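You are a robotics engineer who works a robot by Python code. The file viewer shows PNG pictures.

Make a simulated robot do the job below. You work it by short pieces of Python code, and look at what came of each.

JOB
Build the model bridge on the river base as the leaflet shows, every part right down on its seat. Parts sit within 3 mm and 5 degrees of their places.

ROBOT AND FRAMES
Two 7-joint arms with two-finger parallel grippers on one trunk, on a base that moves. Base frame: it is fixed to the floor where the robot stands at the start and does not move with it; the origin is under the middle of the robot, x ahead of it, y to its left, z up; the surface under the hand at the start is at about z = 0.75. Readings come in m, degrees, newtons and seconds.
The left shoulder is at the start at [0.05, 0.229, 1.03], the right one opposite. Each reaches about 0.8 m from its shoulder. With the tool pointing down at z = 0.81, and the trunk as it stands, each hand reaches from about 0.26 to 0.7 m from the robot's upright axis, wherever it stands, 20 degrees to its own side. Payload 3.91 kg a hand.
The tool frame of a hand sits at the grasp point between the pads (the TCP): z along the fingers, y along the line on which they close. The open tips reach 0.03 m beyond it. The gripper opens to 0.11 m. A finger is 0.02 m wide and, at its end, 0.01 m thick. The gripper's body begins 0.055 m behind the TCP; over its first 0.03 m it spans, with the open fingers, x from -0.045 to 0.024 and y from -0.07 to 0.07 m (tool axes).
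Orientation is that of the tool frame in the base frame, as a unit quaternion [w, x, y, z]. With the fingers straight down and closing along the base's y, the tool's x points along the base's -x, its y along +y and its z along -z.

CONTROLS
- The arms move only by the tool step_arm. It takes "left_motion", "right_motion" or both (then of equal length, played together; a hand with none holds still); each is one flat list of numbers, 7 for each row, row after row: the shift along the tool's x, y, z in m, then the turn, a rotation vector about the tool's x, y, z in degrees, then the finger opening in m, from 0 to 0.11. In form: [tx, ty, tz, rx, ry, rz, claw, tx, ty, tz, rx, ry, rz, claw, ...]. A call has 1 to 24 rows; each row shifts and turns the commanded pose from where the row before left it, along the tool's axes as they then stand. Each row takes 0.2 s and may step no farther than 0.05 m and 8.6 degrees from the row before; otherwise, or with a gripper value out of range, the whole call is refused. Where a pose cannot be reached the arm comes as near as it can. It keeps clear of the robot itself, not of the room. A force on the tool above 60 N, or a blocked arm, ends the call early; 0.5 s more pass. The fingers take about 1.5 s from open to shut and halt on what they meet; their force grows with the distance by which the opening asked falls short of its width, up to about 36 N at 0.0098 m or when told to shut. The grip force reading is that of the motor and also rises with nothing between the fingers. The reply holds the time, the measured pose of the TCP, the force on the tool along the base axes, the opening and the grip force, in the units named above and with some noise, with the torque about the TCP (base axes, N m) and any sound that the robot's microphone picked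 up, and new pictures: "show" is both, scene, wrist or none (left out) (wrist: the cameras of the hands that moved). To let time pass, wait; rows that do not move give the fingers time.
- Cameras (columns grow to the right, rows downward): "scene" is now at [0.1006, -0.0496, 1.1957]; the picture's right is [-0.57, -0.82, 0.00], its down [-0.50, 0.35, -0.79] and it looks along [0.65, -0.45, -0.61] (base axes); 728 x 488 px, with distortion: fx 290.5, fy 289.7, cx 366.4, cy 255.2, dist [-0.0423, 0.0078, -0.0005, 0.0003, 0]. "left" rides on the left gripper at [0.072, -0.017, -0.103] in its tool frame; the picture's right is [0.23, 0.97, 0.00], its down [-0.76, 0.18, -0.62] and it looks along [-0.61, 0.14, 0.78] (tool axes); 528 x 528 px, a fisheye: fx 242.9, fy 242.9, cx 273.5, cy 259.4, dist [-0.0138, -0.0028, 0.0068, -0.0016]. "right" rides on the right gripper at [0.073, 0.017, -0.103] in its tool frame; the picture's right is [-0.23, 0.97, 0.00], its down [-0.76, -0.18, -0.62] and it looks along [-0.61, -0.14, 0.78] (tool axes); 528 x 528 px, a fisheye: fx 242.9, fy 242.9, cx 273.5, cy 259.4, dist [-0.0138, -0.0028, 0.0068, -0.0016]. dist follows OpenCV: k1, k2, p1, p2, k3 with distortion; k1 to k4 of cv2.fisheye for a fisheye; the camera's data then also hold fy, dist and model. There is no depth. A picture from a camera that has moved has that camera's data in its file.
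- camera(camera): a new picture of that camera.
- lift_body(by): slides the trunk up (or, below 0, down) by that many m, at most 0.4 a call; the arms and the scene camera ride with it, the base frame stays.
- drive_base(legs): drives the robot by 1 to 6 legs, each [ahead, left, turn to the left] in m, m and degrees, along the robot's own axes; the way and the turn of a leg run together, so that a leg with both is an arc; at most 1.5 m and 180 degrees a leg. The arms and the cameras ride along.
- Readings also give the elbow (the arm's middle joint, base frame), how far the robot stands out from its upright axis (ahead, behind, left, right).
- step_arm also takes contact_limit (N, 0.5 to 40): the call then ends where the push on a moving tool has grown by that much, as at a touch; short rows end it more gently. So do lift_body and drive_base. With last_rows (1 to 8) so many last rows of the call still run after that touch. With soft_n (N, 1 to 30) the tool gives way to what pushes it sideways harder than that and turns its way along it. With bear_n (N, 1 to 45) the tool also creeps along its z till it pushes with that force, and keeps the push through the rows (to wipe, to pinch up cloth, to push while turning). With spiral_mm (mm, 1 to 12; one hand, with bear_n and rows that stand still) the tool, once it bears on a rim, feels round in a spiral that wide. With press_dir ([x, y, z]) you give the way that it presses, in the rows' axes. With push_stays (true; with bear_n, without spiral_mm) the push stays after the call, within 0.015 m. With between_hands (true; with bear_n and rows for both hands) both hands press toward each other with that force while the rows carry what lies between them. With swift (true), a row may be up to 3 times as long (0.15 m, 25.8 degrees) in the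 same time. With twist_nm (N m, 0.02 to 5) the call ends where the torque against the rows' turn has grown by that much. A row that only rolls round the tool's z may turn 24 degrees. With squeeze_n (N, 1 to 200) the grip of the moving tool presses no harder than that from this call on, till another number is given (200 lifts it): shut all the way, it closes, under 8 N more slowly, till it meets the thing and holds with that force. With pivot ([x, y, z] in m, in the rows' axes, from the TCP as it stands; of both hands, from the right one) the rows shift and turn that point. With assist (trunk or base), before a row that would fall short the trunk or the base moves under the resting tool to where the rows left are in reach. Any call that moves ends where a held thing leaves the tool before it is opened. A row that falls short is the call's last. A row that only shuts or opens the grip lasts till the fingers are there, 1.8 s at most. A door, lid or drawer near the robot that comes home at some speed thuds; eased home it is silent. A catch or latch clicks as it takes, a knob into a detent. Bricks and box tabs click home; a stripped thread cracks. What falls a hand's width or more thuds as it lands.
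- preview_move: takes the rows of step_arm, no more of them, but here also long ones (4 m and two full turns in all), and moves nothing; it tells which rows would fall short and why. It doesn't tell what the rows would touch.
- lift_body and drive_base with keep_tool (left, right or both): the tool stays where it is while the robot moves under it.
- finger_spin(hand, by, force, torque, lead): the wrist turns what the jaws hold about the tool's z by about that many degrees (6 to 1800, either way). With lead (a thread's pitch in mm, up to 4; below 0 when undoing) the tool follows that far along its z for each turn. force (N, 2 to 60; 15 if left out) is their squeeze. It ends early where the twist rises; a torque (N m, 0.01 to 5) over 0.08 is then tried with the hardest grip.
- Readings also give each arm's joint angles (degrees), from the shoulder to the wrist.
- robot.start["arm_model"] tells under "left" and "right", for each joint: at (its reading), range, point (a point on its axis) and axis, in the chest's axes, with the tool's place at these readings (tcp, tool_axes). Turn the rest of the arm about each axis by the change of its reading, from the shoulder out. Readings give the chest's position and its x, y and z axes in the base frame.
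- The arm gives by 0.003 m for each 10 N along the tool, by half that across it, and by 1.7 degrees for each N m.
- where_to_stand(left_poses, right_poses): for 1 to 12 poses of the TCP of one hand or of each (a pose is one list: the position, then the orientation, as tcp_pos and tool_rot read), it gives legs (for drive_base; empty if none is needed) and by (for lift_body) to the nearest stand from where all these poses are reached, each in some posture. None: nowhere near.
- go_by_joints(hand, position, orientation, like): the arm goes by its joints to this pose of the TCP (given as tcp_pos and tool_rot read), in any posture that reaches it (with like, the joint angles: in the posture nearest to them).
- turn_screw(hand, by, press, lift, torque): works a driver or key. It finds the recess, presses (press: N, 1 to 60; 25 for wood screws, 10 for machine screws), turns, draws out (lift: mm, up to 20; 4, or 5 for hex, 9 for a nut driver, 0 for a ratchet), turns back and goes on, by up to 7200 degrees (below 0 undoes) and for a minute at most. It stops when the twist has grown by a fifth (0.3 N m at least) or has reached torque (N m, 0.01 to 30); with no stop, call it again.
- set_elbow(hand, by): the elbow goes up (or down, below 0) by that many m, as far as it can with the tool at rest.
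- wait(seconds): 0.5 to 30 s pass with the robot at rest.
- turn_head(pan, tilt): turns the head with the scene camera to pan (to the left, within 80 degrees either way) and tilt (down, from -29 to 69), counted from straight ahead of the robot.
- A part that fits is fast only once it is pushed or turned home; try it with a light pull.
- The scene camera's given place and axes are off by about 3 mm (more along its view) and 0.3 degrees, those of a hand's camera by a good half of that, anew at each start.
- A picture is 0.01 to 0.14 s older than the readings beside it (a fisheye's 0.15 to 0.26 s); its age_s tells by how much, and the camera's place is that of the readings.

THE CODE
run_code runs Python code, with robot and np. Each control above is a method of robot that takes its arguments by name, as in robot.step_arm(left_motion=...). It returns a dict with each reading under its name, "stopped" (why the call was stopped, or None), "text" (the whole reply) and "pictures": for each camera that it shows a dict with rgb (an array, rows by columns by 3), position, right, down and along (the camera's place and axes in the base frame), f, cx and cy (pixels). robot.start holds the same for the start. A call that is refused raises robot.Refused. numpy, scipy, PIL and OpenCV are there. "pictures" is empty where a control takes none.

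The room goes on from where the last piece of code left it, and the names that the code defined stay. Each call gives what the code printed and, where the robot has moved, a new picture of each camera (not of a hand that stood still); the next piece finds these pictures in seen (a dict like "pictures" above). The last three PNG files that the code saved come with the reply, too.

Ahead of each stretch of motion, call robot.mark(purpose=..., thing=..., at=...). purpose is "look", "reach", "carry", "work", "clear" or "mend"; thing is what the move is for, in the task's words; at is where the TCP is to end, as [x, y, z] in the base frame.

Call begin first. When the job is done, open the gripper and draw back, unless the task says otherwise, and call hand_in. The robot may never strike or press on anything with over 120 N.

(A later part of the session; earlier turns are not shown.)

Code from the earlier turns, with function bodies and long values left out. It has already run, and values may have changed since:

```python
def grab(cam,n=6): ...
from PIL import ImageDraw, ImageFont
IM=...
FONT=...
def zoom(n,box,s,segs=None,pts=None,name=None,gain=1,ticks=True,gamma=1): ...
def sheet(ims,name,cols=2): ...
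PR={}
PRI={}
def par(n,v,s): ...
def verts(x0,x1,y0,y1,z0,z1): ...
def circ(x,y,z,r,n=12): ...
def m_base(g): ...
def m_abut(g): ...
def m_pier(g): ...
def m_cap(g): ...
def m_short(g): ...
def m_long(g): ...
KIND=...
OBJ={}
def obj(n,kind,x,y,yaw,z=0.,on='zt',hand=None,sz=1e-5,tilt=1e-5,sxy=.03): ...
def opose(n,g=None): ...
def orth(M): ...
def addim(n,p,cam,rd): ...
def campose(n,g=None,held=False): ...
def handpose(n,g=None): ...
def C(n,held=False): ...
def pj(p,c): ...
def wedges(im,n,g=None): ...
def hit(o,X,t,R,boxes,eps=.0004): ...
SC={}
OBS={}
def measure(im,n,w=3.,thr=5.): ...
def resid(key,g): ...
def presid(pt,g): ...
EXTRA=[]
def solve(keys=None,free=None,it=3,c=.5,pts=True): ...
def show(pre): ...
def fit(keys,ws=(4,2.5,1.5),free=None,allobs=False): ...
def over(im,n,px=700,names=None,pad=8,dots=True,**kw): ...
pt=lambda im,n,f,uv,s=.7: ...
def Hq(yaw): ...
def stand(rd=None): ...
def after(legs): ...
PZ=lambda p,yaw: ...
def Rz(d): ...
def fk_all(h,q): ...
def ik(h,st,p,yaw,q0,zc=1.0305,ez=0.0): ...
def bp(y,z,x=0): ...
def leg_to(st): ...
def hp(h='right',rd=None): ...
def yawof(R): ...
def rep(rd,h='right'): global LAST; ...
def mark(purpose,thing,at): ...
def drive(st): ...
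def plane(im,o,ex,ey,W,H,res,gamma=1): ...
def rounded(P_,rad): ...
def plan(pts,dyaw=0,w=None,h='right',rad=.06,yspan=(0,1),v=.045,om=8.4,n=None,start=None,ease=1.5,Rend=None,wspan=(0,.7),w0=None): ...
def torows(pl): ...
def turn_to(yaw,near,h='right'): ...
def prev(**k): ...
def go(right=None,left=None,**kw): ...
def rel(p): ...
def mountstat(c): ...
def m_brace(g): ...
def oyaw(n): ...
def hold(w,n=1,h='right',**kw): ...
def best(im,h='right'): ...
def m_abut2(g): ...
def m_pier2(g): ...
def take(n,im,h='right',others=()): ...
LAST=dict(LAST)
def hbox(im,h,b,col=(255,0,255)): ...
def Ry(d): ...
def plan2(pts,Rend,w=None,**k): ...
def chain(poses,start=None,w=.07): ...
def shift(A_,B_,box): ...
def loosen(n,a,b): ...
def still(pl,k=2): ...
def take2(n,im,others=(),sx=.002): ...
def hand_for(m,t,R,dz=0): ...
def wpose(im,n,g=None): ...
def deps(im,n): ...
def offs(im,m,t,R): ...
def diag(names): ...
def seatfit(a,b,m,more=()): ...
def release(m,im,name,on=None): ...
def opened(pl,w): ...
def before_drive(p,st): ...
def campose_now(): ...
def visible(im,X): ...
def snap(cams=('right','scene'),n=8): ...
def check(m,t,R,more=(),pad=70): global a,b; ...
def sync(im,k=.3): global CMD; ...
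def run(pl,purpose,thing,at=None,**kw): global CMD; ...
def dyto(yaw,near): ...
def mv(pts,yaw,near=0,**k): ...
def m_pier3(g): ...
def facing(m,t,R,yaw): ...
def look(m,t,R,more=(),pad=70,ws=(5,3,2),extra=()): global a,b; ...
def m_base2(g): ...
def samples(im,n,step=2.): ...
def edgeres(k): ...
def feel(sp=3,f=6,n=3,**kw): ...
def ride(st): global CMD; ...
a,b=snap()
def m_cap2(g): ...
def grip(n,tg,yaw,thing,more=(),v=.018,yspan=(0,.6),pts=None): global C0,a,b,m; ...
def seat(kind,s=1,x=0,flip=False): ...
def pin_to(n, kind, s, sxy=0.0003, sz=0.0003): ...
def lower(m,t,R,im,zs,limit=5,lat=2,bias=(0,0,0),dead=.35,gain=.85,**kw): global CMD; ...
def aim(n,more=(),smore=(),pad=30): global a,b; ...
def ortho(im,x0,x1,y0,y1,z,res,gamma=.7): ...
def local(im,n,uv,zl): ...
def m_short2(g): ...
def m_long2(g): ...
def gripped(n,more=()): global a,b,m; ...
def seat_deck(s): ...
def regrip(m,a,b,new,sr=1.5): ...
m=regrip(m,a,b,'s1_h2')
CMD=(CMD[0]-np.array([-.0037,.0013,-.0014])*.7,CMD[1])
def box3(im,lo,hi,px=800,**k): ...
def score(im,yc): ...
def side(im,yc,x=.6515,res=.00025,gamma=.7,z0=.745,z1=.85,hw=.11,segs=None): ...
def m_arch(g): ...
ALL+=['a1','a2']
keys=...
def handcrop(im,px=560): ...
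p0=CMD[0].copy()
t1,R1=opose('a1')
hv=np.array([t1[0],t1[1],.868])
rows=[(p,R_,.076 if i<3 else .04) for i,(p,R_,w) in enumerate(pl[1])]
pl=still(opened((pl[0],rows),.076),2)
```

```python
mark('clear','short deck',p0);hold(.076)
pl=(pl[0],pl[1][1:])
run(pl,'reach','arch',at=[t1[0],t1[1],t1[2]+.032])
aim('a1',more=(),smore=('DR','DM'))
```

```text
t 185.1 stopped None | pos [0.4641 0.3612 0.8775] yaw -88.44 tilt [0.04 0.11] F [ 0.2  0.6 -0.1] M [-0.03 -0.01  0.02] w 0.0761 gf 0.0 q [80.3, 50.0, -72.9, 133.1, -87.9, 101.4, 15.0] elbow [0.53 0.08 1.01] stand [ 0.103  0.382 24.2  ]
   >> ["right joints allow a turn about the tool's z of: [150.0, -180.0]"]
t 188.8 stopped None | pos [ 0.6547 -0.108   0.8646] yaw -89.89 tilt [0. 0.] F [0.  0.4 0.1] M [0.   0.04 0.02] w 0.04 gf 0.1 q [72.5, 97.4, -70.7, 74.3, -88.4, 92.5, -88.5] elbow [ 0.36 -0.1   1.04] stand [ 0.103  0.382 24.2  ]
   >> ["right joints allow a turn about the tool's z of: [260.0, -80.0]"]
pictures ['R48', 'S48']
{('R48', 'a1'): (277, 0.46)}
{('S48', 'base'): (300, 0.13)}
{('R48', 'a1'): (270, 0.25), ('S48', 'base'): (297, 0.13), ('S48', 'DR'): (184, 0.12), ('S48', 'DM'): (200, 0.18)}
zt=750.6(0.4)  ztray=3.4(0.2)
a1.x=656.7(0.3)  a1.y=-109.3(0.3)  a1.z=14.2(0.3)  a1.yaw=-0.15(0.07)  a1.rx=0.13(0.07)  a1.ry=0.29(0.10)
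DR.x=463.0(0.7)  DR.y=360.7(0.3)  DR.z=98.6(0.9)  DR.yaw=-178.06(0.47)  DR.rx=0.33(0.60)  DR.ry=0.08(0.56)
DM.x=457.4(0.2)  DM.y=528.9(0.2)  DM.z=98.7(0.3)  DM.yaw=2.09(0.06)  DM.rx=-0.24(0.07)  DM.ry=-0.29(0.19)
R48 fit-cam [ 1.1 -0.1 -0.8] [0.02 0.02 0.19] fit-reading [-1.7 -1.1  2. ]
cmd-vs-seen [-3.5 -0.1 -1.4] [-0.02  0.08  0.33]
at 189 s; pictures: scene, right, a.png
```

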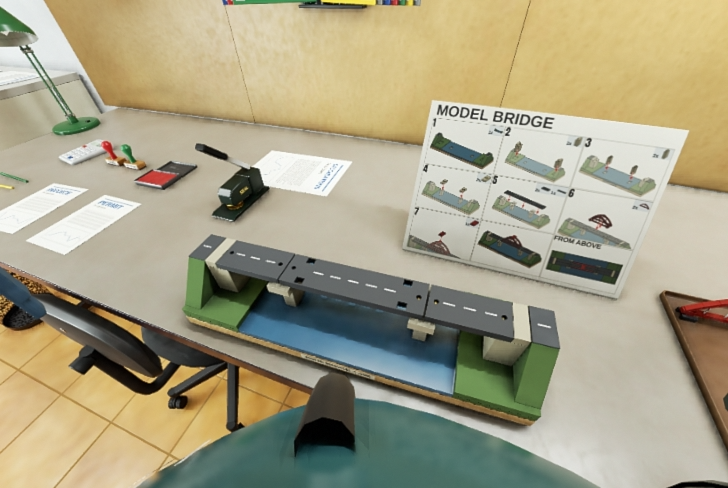

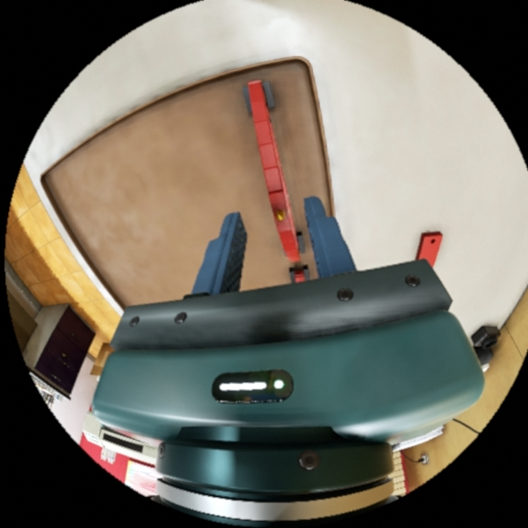

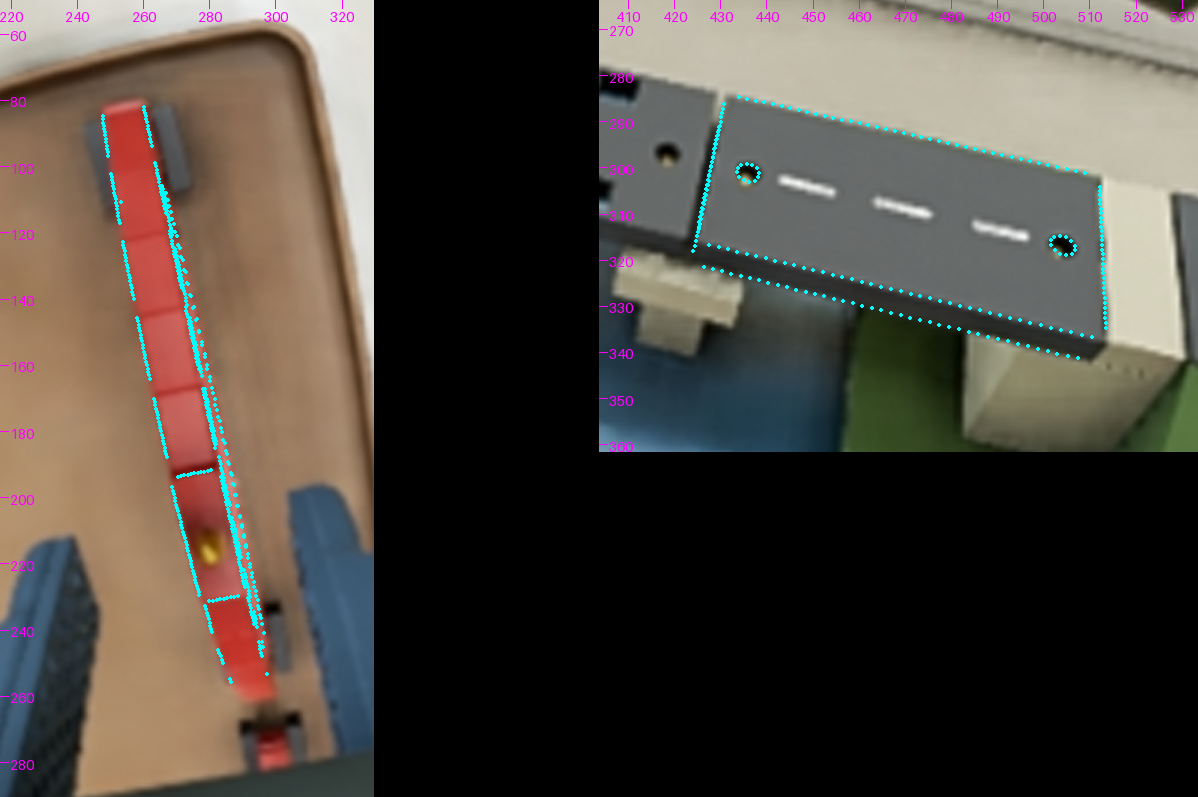

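```python
t1,R1=opose('a1');tg=t1+[0,0,.0325]
print(tg,CMD[0])
pl=still(mv([tg+[0,0,.04],tg],-90.05,0,v=.022,ease=2.5,yspan=(0,.5),rad=.015),0)
run(pl,'reach','arch')
gripped('a1')
sheet([over(a,m,900,pad=35),zoom(a,(230,0,320,90),8)],'a.png')
```

```text
[ 0.6567 -0.1093  0.7974] [ 0.653  -0.1092  0.8666]
t 190.3 stopped None | pos [ 0.6594 -0.1081  0.7956] yaw -90.40 tilt [ 0.11 -0.04] F [-0.1  0.5  0.2] M [ 0.   -0.04  0.01] w 0.04 gf 0.0 q [66.3, 95.5, -78.1, 72.4, -84.3, 79.7, -88.7] elbow [ 0.36 -0.09  1.04] stand [ 0.103  0.382 24.2  ]
   >> ["right joints allow a turn about the tool's z of: [260.0, -80.0]"]
t 191.3 stopped None | pos [ 0.6593 -0.1081  0.7956] yaw -90.40 tilt [ 0.11 -0.04] F [-0.7 -0.7  0.2] M [-0.02  0.01  0.01] w 0.0092 gf 35.6 q [66.3, 95.5, -78.1, 72.5, -84.3, 79.7, -88.7] elbow [ 0.36 -0.09  1.04] stand [ 0.103  0.382 24.2  ]
   >> ["right joints allow a turn about the tool's z of: [260.0, -80.0]"]
pictures ['R49', 'S49']
{('R49', 'a1_h'): (242, 0.5)}
{('R49', 'a1_h'): (233, 0.36)}
a1_h.x=-4.6(1.1)  a1_h.y=-0.6(0.2)  a1_h.z=-41.8(0.8)  a1_h.yaw=89.91(0.18)  a1_h.rx=-0.03(0.39)  a1_h.ry=-1.09(0.18)
R49 fit-cam [ 0.  -0.  -3.5] [ 0.04 -0.01 -0.  ] fit-reading [-1.4 -0.7 -2.8]
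cmd-vs-seen [ 1.2  0.5 -4.5] [ 0.07  0.08 -0.22]
at 191 s; pictures: scene, right, a.png
```

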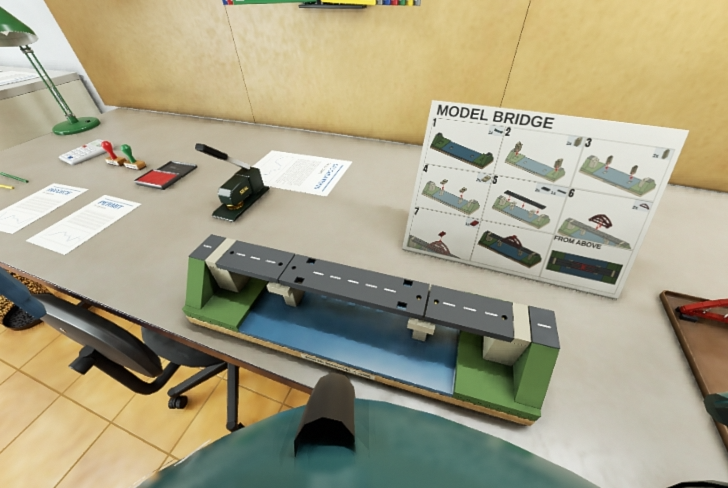

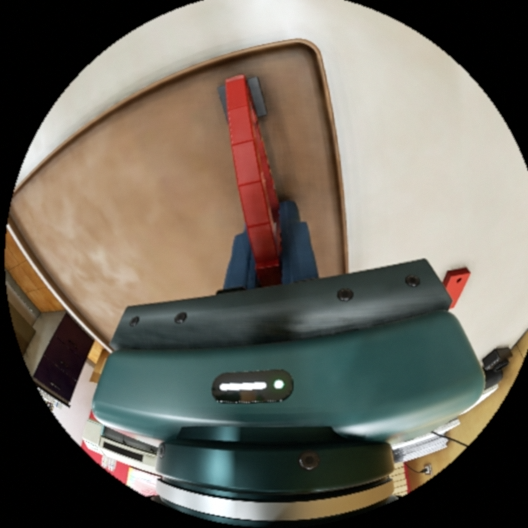

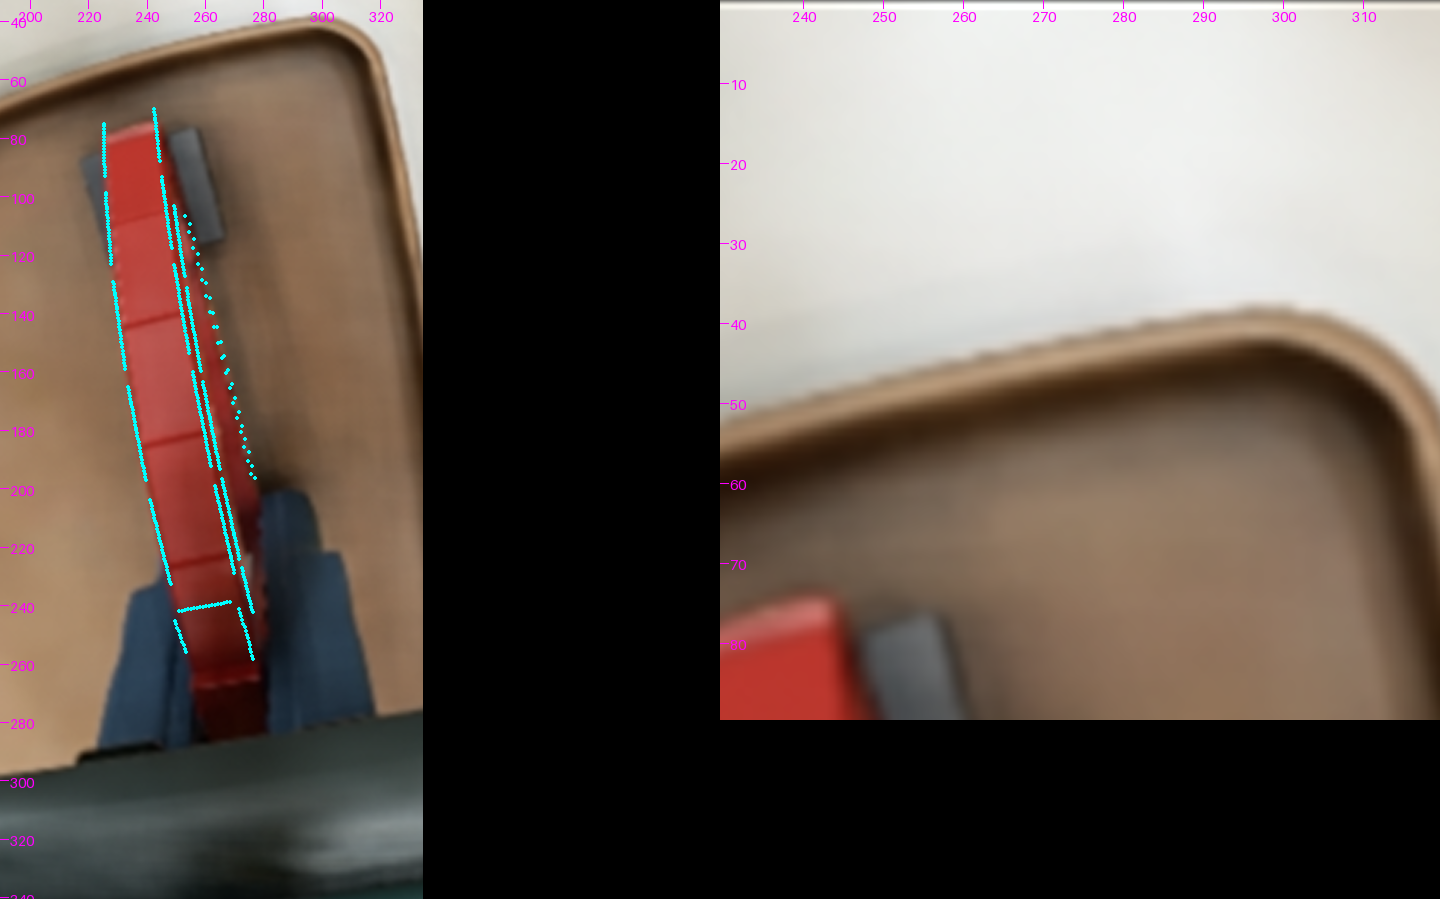

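```python
EXTRA.pop()
def take(n,im,h='right',others=()):
    t,R=opose(n);th,Rh=handpose(im);tl=Rh.T@(t-th);Rl=Rh.T@R;m=n+'_h'
    yl=yawof(Rl);obj(m,OBJ[n]['kind'],tl[0],0,90*np.round(yl/90),z=tl[2],on=None,hand=h,sz=.003,tilt=np.radians(.4),sxy=.003)
    PRI[m+'.y']=(0,.0003);PRI[m+'.yaw']=(PR[m+'.yaw'],np.radians(.3))
    if n in ALL: ALL.remove(n)
    if m not in ALL: ALL.append(m)
    for i in (im,*others): SC[i]=list(ALL)
    on=OBJ[n]['on'].split()+[n+'.z']
    EXTRA.append((deps(im,m)+on,lambda g:(wpose(im,m,g)[0][2]-sum(g[k] for k in on))/.0002))
    return m
OBS.pop((a,m));
for i in range(6): PR[f'{a}~{i}']=PRI[f'{a}~{i}'][0]
solve(None,None,it=2)
m=take('a1',a,others=[b])
_m_arch=m_arch
par('H_e',.092,.003)
def m_arch2(g):
    E,B=_m_arch(g);t,e,b_=g['H_t'],g['H_e'],g['H_b']
    return E+[((-t,s*e,b_),(t,s*e,b_)) for s in (-1,1)],B
KIND['arch']=(m_arch2,'H_')
show(m);show('H_')
sheet([over(a,m,900,pad=35),zoom(a,(210,60,280,130),10,pts=samples(a,m,1.)[2]),zoom(a,(230,210,300,290),10,gamma=.6,pts=samples(a,m,1.)[2])],'a.png',3)
```

```text
Traceback (most recent call last):
  File "code97", line 15, in <module>
    m=take('a1',a,others=[b])
  File "code97", line 3, in take
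    t,R=opose(n);th,Rh=handpose(im);tl=Rh.T@(t-th);Rl=Rh.T@R;m=n+'_h'
                       ~~~~~~~~^^^^
  File "code12", line 83, in handpose
    o,R=campose(n,g);om,Rm=campose(n,g,True);Rh=R@Rm.T;return o-Rh@om,Rh
        ~~~~~~~^^^^^
  File "code12", line 80, in campose
    o=o+w[:3];R=cv2.Rodrigues(w[3:])[0]@R
                ~~~~~~~~~~~~~^^^^^^^
cv2.error: OpenCV(4.12.0) /io/opencv/modules/calib3d/src/calibration_base.cpp:151: error: (-210:Unsupported format or combination of formats) The matrices must have 32f or 64f data type in function 'Rodrigues'
at 191 s; pictures: none, as the robot has not moved
```

```python
for i in range(6): PR[f'{a}~{i}']=0.
m=take('a1',a,others=[b])
_m_arch=m_arch
par('H_e',.092,.003)
def m_arch2(g):
    E,B=_m_arch(g);t,e,b_=g['H_t'],g['H_e'],g['H_b']
    return E+[((-t,s*e,b_),(t,s*e,b_)) for s in (-1,1)],B
KIND['arch']=(m_arch2,'H_')
show(m);show('H_');show(('scene','right'))
sheet([over(a,m,800,pad=35),zoom(a,(210,60,280,130),9,pts=samples(a,m,1.)[2]),zoom(a,(230,210,300,290),9,gamma=.6,pts=samples(a,m,1.)[2])],'a.png',3)
```

```text
a1_h.x=0.5(1.1)  a1_h.y=0.0(0.2)  a1_h.z=-31.6(0.8)  a1_h.yaw=90.00(0.18)  a1_h.rx=0.00(0.39)  a1_h.ry=0.00(0.18)
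H_t=4.9(0.0)  H_L=88.3(0.9)  H_b=5.6(0.2)  H_z0=3.3(1.1)  H_r=54.9(1.1)  H_w=4.2(0.0)  H_p=64.6(0.2)  H_q=14.8(0.1)  H_f=11.0(1.0)  H_fy=78.0(1.0)  H_fw=6.0(1.0)  H_e=92.0(3.0)
scene0=3.2(0.3)  scene1=0.8(0.4)  scene2=-9.1(0.4)  scene3=0.29(0.03)  scene4=-0.34(0.03)  scene5=0.29(0.02)  right0=-0.7(0.1)  right1=2.2(0.2)  right2=-5.1(0.3)  right3=-0.17(0.03)  right4=0.09(0.03)  right5=-0.23(0.03)
at 191 s; pictures: a.png
```

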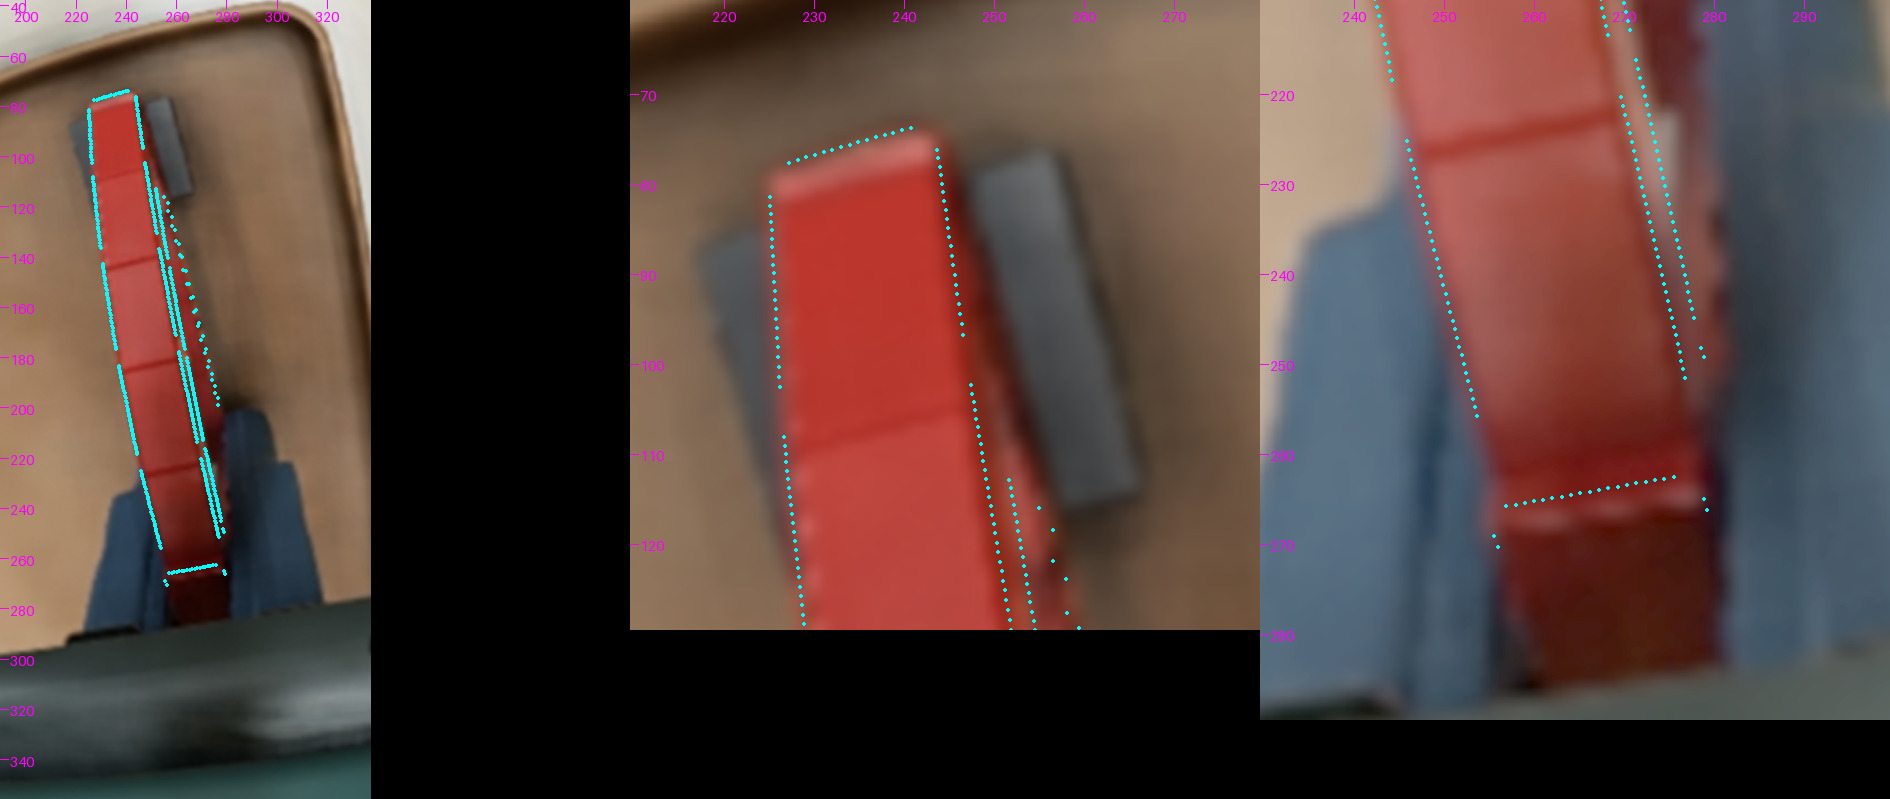

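```python
fit([(a,m)],(3,2),free=lambda k:k.startswith(m))
fit([(a,m),('R48','a1'),('R38','a1'),('R39','a1'),('R30','a2'),('S25','a1'),('S3','a1'),('S2','a2'),('S2','a1'),('R34','a2')],(1.5,1.2),allobs=True)
show(m);show('H_');show('D_');show('DM.');diag([a]);sync(a)
def seat_arch(s):
    t,R=opose('DM');return t+R@[s*PR['D_qx'] if 'D_qx' in PR else s*.0209,0,PR['D_h']],Rz(yawof(R))
sheet([over(a,m,800,pad=35)],'a.png')
```

```text
{('R49', 'a1_h'): (259, 0.46)}
{('R49', 'a1_h'): (243, 0.38), ('R48', 'a1'): (275, 0.26), ('R38', 'a1'): (388, 0.19), ('R39', 'a1'): (475, 0.21), ('R30', 'a2'): (350, 0.23), ('S25', 'a1'): (240, 0.1), ('S3', 'a1'): (229, 0.13), ('S2', 'a2'): (152, 0.11), ('S2', 'a1'): (125, 0.11), ('R34', 'a2'): (117, 0.14)}
a1_h.x=0.9(0.3)  a1_h.y=0.1(0.2)  a1_h.z=-31.1(0.7)  a1_h.yaw=90.14(0.13)  a1_h.rx=-0.17(0.33)  a1_h.ry=-0.01(0.17)
H_t=4.9(0.0)  H_L=88.3(0.9)  H_b=5.7(0.2)  H_z0=3.2(1.1)  H_r=54.9(1.1)  H_w=4.2(0.0)  H_p=64.6(0.2)  H_q=14.8(0.1)  H_f=11.0(1.0)  H_fy=78.0(1.0)  H_fw=6.0(1.0)  H_e=92.1(0.2)
D_x=28.9(0.0)  D_ys=56.5(0.1)  D_yl=108.9(0.1)  D_h=11.6(0.1)  D_ps=45.5(0.0)  D_pl=98.0(0.1)  D_r=3.4(0.0)  D_qx=21.0(0.0)  D_qy=78.1(0.1)  D_qa=5.4(0.0)  D_qb=6.4(0.0)
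DM.x=457.4(0.2)  DM.y=528.9(0.2)  DM.z=98.7(0.3)  DM.yaw=2.09(0.06)  DM.rx=-0.24(0.07)  DM.ry=-0.29(0.19)
R49 fit-cam [ 0.  -0.  -0.5] [ 0.01 -0.    0.  ] fit-reading [-1.4 -0.7  0.3]
cmd-vs-seen [-0.  -0.1  3.1] [ 0.01  0.07 -0.16]
at 191 s; pictures: a.png
```

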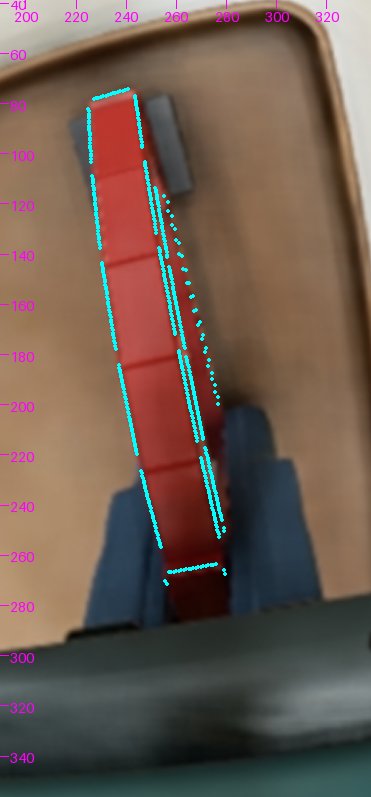

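```python
t,R=facing(m,*seat_arch(-1),-88);ph,Rh=hand_for(m,t,R);p0=CMD[0].copy();print(ph,yawof(Rh))
hv=ph+[0,0,.023]
pl=mv([p0+[0,0,.075],[.56,.09,.935],hv+[.012,-.10,.018],hv+[0,-.02,.012],hv],yawof(Rh),0,rad=.04,v=.043,ease=3.5)
pl=still(pl,2)
for p,R_,w in pl[1]: print(p.round(3),round(yawof(R_),1),w)
print(len(pl[1]));print(robot.preview_move(right_motion=torows((pl[0],pl[1][:24])))['text'])
```

```text
[0.4363 0.529  0.892 ] -88.04155194822184
[ 0.658 -0.109  0.801] -90.2 0.0
[ 0.658 -0.109  0.815] -90.1 0.0
[ 0.658 -0.108  0.84 ] -90.0 0.0
[ 0.651 -0.096  0.869] -89.9 0.0
[ 0.635 -0.061  0.886] -89.8 0.0
[ 0.616 -0.024  0.898] -89.7 0.0
[0.598 0.013 0.91 ] -89.6 0.0
[0.58  0.05  0.922] -89.5 0.0
[0.562 0.088 0.932] -89.3 0.0
[0.547 0.128 0.935] -89.2 0.0
[0.534 0.169 0.935] -89.1 0.0
[0.521 0.21  0.934] -89.0 0.0
[0.507 0.25  0.934] -88.9 0.0
[0.494 0.291 0.934] -88.7 0.0
[0.48  0.332 0.934] -88.6 0.0
[0.467 0.373 0.933] -88.5 0.0
[0.454 0.414 0.933] -88.4 0.0
[0.445 0.455 0.931] -88.3 0.0
[0.44  0.488 0.928] -88.2 0.0
[0.437 0.512 0.923] -88.1 0.0
[0.436 0.525 0.917] -88.1 0.0
[0.436 0.529 0.915] -88.0 0.0
[0.436 0.529 0.915] -88.0 0.0
[0.436 0.529 0.915] -88.0 0.0
24
every row is in reach
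at 191 s; pictures: scene
```

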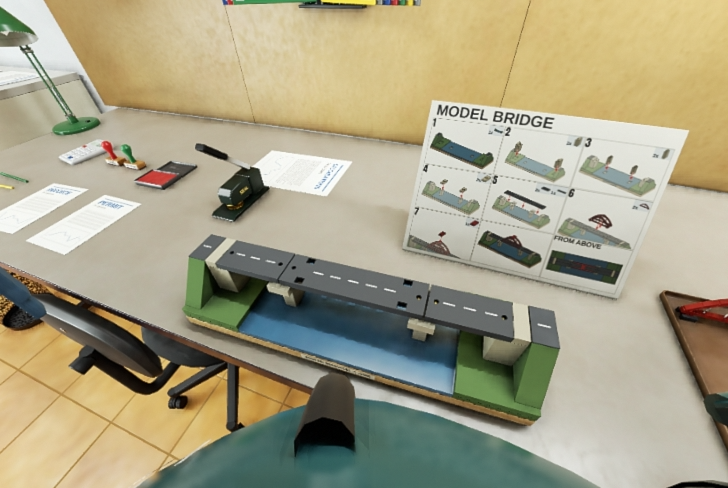

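```python
run(pl,'carry','arch',at=ph)
d=look(m,lambda:seat_arch(-1)[0],R,more=('DM',),pad=50)
```

```text
t 196.2 stopped None | pos [0.4379 0.5301 0.9155] yaw -88.44 tilt [0. 0.] F [ 0.1  0.2 -0.4] M [-0.03 -0.02  0.02] w 0.0092 gf 35.9 q [95.5, 16.7, -81.9, 106.8, -82.2, 97.8, 23.7] elbow [0.55 0.25 1.06] stand [ 0.103  0.382 24.2  ]
   >> ["right joints allow a turn about the tool's z of: [150.0, -190.0]"]
pictures ['R50', 'S50']
{('R50', 'base'): (83, 0.29), ('R50', 'DM'): (124, 0.25)}
{('S50', 'base'): (303, 0.14)}
{('R50', 'base'): (83, 0.3), ('R50', 'a1_h'): (250, 0.29), ('R50', 'DM'): (124, 0.26), ('S50', 'base'): (292, 0.15), ('S50', 'a1_h'): (77, 0.23), ('S50', 'DM'): (108, 0.17)}
scene0=3.2(0.3)  scene1=0.8(0.4)  scene2=-9.2(0.4)  scene3=0.29(0.03)  scene4=-0.34(0.03)  scene5=0.29(0.02)  right0=-0.8(0.1)  right1=2.2(0.2)  right2=-5.0(0.3)  right3=-0.15(0.03)  right4=0.09(0.03)  right5=-0.23(0.03)
zt=750.6(0.4)  ztray=3.4(0.2)  base.x=457.9(0.2)  base.y=528.4(0.2)  base.yaw=2.05(0.03)  a1_h.x=0.8(0.2)  a1_h.y=0.2(0.2)  a1_h.z=-30.2(0.5)  a1_h.yaw=90.06(0.10)  a1_h.rx=-0.00(0.20)  a1_h.ry=-0.01(0.14)
DM.x=457.4(0.2)  DM.y=528.9(0.2)  DM.z=98.8(0.3)  DM.yaw=2.08(0.05)  DM.rx=-0.26(0.07)  DM.ry=-0.35(0.18)
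R50 fit-cam [ 0.7  0.1 -0.8] [0.15 0.09 0.04] fit-reading [-0.7 -0.8 -0.7]
cmd-vs-seen [ 1.   0.4 -0.1] [ 0.15 -0.14 -0.19]
offset from seat (base axes) mm [ 1.27  0.37 23.69] deg [ 0.14 -0.15 -0.27]
at 196 s; pictures: scene, right, a.png
```

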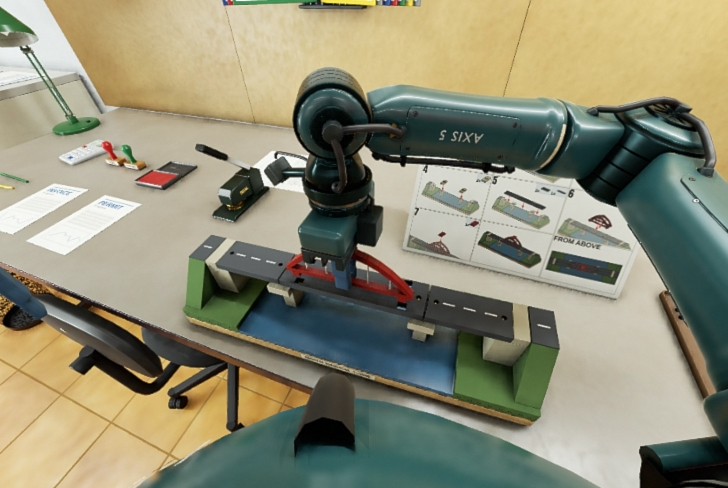

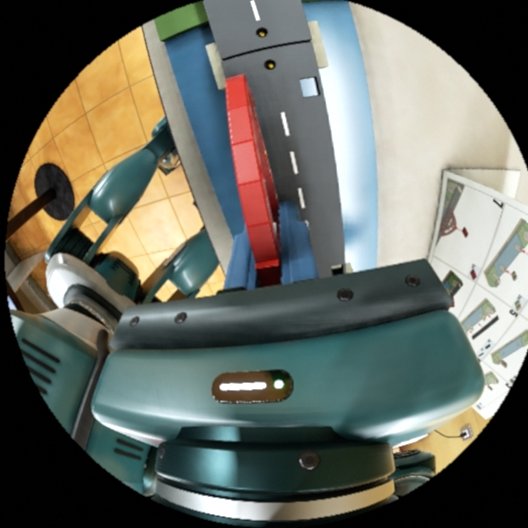

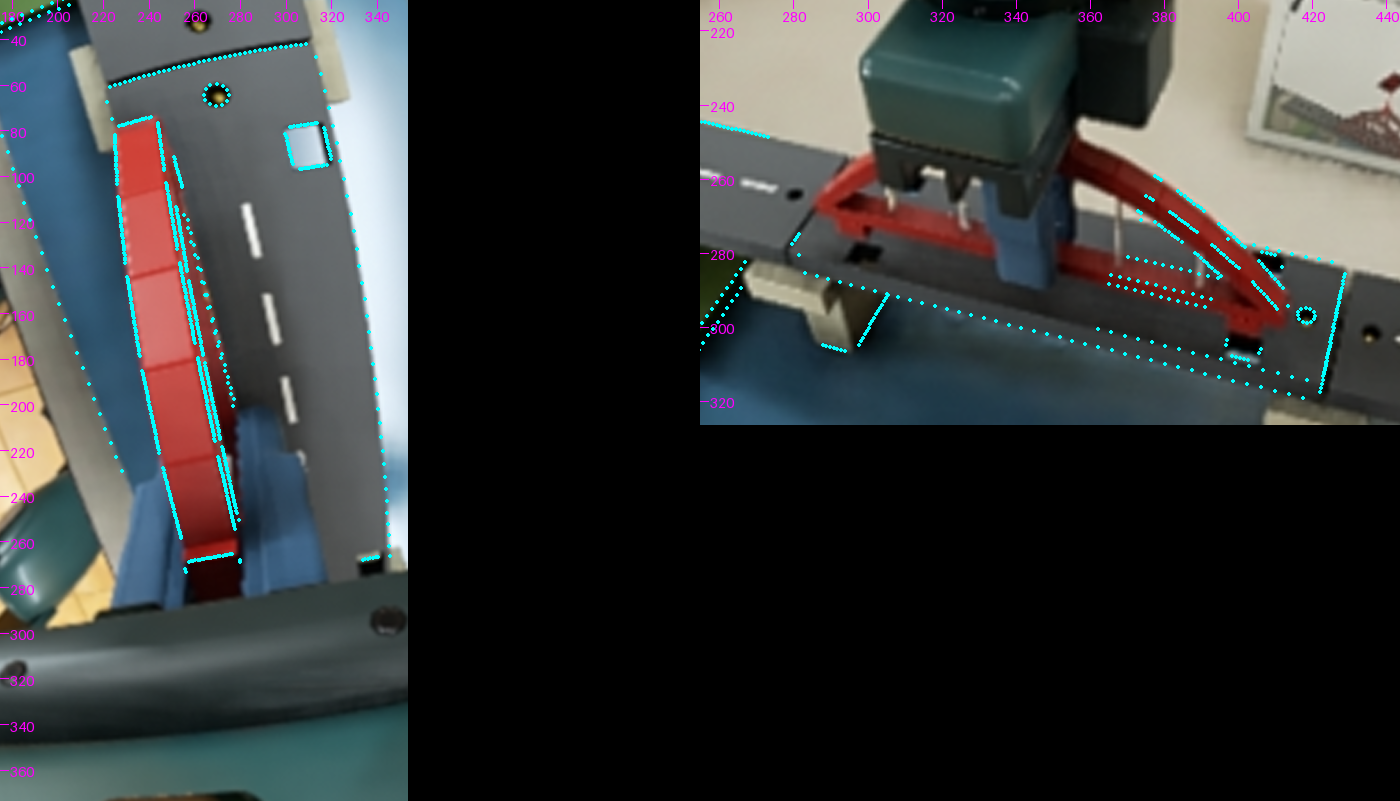

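```python
def faceview(im,m,x,y0,y1,z0,z1,res=.00008,gamma=.6):
    to,Ro=wpose(im,m);s=1 if Ro[1,1]>0 else -1;ex,ey,ez=Ro[:,0]*s,Ro[:,1]*s,Ro[:,2]
    I_=plane(im,to+ex*x+ey*y1+ez*z1,-ey,-ez,y1-y0,z1-z0,res,gamma);d=ImageDraw.Draw(I_)
    for z in np.arange(np.ceil(z0*200),z1*200): Y=(z1-z/200)/res;d.line([0,Y,12,Y],fill=(0,255,255));d.text((14,Y-7),str(int(z*5)),fill=(0,255,255),font=FONT)
    for y in np.arange(np.ceil(y0*200),y1*200): X=(y1-y/200)/res;d.line([X,0,X,12],fill=(0,255,255));d.text((X-10,12),str(int(y*5)),fill=(0,255,255),font=FONT)
    return I_
addim('X50',grab('scene',16),'scene',LAST);SC['X50']=list(ALL);loosen('X50',.0008,.08)
for i in range(6): PR[f'X50~{i}']=PR[f'S50~{i}']
sheet([faceview('X50',m,-.0049,.05,.105,-.035,.02),faceview('X50',m,-.0049,-.105,-.05,-.035,.02)],'a.png')
sheet([zoom('X50',(280,250,320,290),17,gamma=.6),zoom('X50',(385,280,425,320),17,gamma=.6)],'b.png')
```

```text
at 196 s; pictures: a.png, b.png
```

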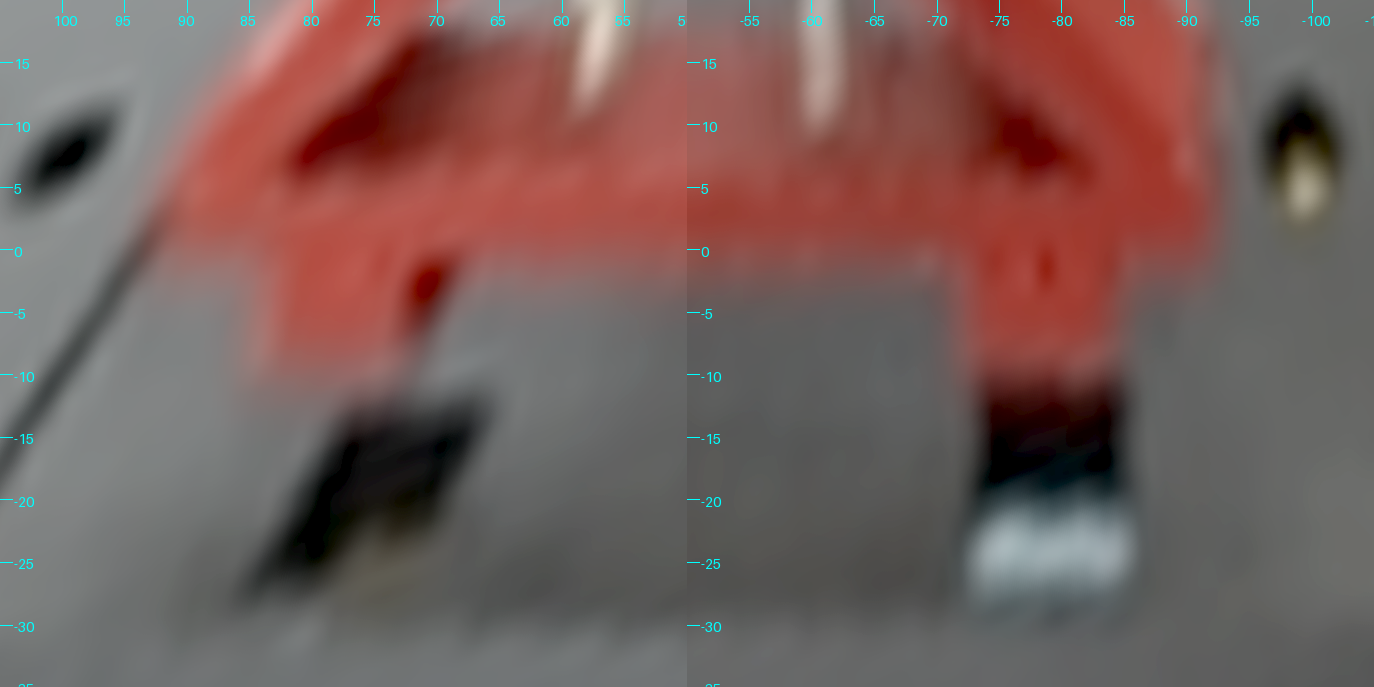

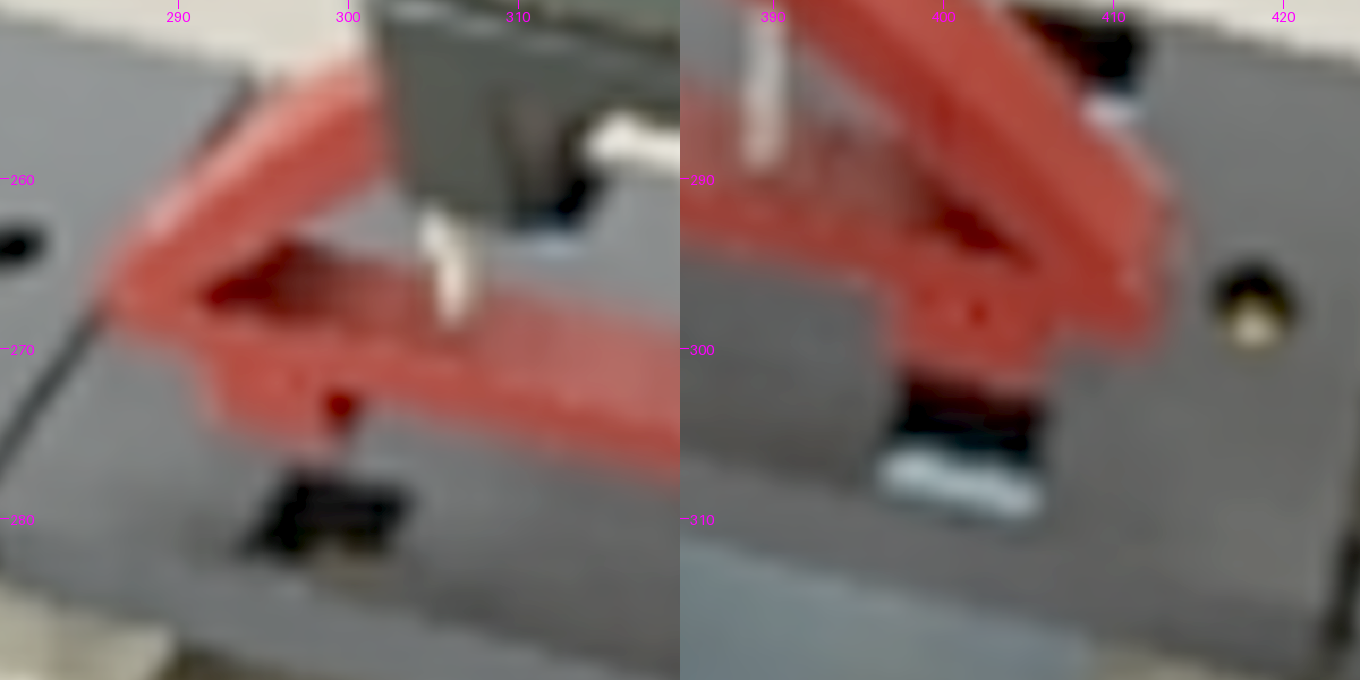

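```python
t,R=facing(m,*seat_arch(-1),-88)
mark('carry','arch',hand_for(m,t,R)[0])
rd=lower(m,t,R,a,[.0205,.017,.0145,.0135,.0135,.0135],limit=4,lat=2,gain=.9)
d=check(m,t,R,more=('DM',),pad=50)
```

```text
corr [ -1.13  -0.37 -23.69] [0.  0.  0.2] rows 6
t 197.6 stopped None | pos [0.4386 0.5281 0.9053] yaw -88.08 tilt [-0.04 -0.11] F [ 0.6  0.1 -0.3] M [-0.05 -0.02  0.01] w 0.0092 gf 35.7 q [94.5, 17.1, -82.7, 107.5, -83.4, 96.9, 23.2] elbow [0.55 0.25 1.06] stand [ 0.103  0.382 24.2  ]
   >> ["right joints allow a turn about the tool's z of: [150.0, -190.0]"]
pictures ['R51', 'S51']
{('R51', 'base'): (81, 0.28), ('S51', 'base'): (293, 0.14), ('S51', 'a1_h'): (71, 0.33), ('R51', 'a1_h'): (242, 0.31), ('R51', 'DM'): (116, 0.26), ('S51', 'DM'): (93, 0.15)}
R51 fit-cam [ 1.   0.1 -0. ] [ 0.12  0.03 -0.03] fit-reading [-1.3  0.  -0.2]
offset from seat (base axes) mm [ 1.31 -0.91 13.98] deg [ 0.11 -0.11  0.12]
at 198 s; pictures: scene, right, a.png
```

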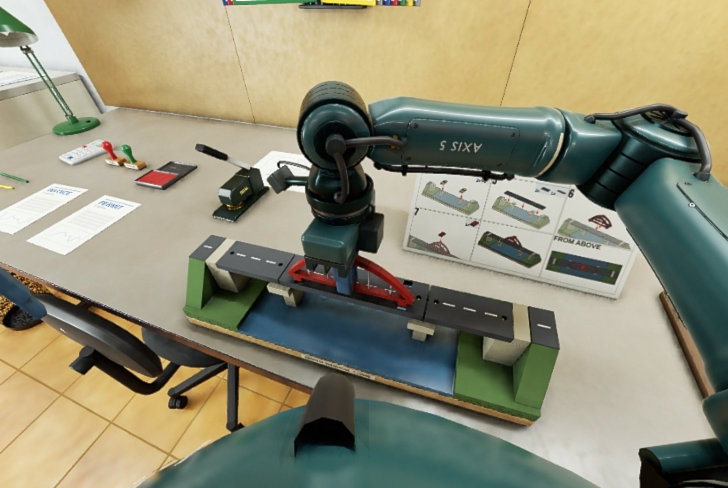

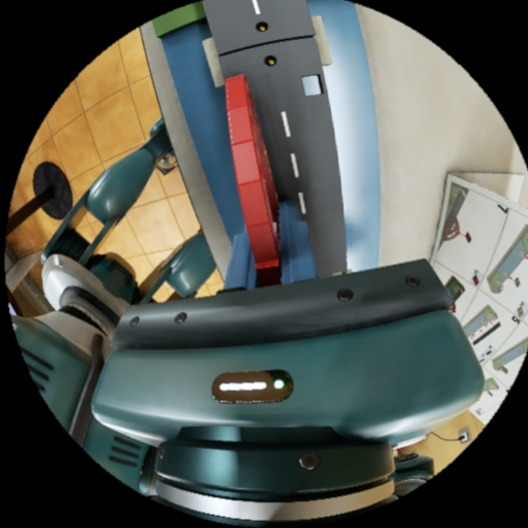

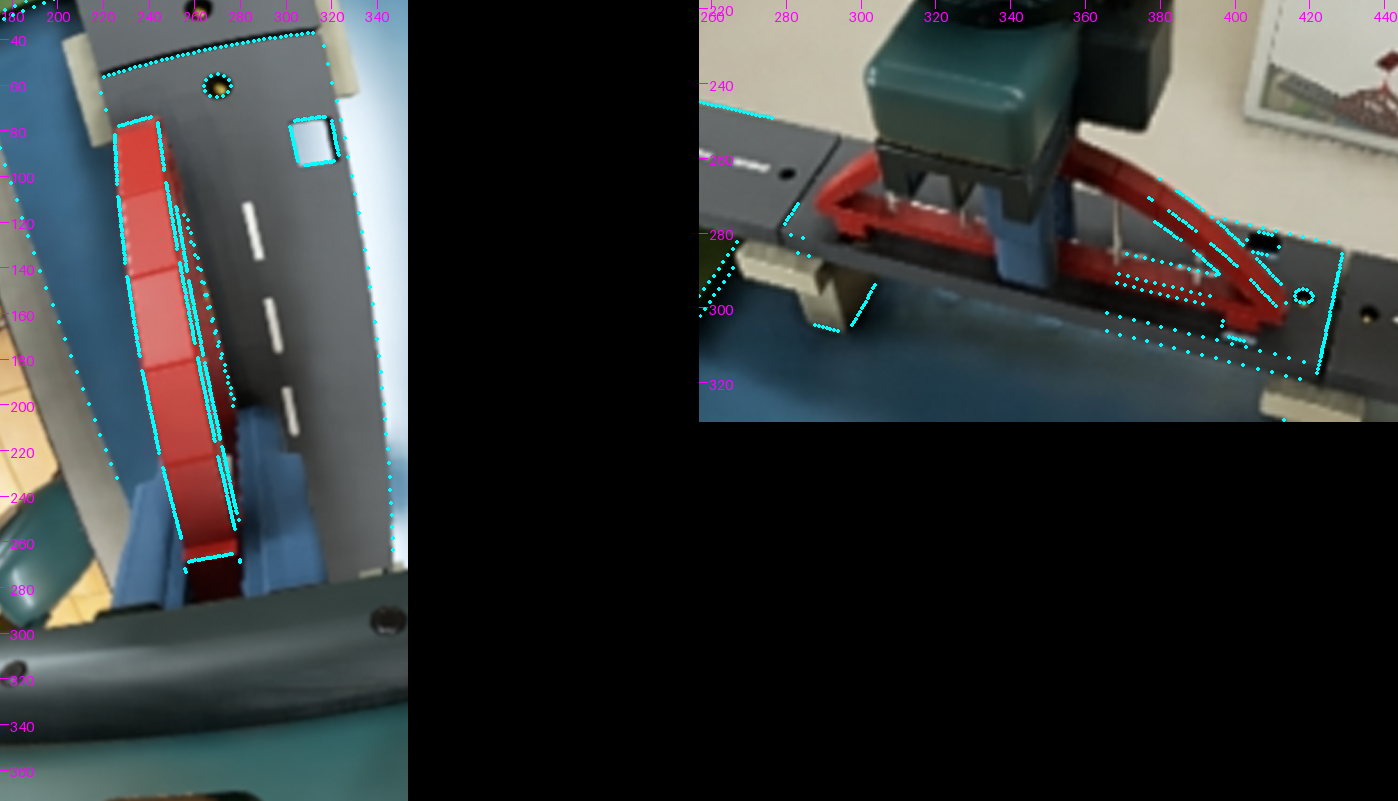

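```python
sync(a)
rd=lower(m,t,R,a,[.0135,.0128,.0115,.0098,.0075,.0045,.0015,-.0005,-.0015],limit=4,lat=1,gain=1.0)
d=check(m,t,R,more=('DM',),pad=50)
```

```text
cmd-vs-seen [ 1.2 -0.9  0.5] [ 0.07 -0.06  0.04]
corr [ -1.35   0.86 -13.98] [0. 0. 0.] rows 9
t 199.6 stopped None | pos [0.4375 0.5302 0.8916] yaw -88.08 tilt [-0.04 -0.11] F [-0.6  0.2  4.2] M [-0.11 -0.01  0.01] w 0.0092 gf 36.3 q [93.2, 16.8, -83.9, 107.7, -85.0, 95.8, 23.5] elbow [0.55 0.25 1.05] stand [ 0.103  0.382 24.2  ]
   >> ["right joints allow a turn about the tool's z of: [150.0, -190.0]"]
pictures ['R52', 'S52']
{('R52', 'base'): (78, 0.36), ('S52', 'base'): (287, 0.15), ('S52', 'a1_h'): (66, 0.24), ('R52', 'a1_h'): (231, 0.31), ('R52', 'DM'): (123, 0.22), ('S52', 'DM'): (92, 0.18)}
R52 fit-cam [ 0.2 -0.6  0.9] [ 0.17  0.07 -0.09] fit-reading [-1.7 -0.9  1.2]
offset from seat (base axes) mm [-0.2   0.45  1.7 ] deg [ 0.18 -0.21  0.04]
at 200 s; pictures: scene, right, a.png
```

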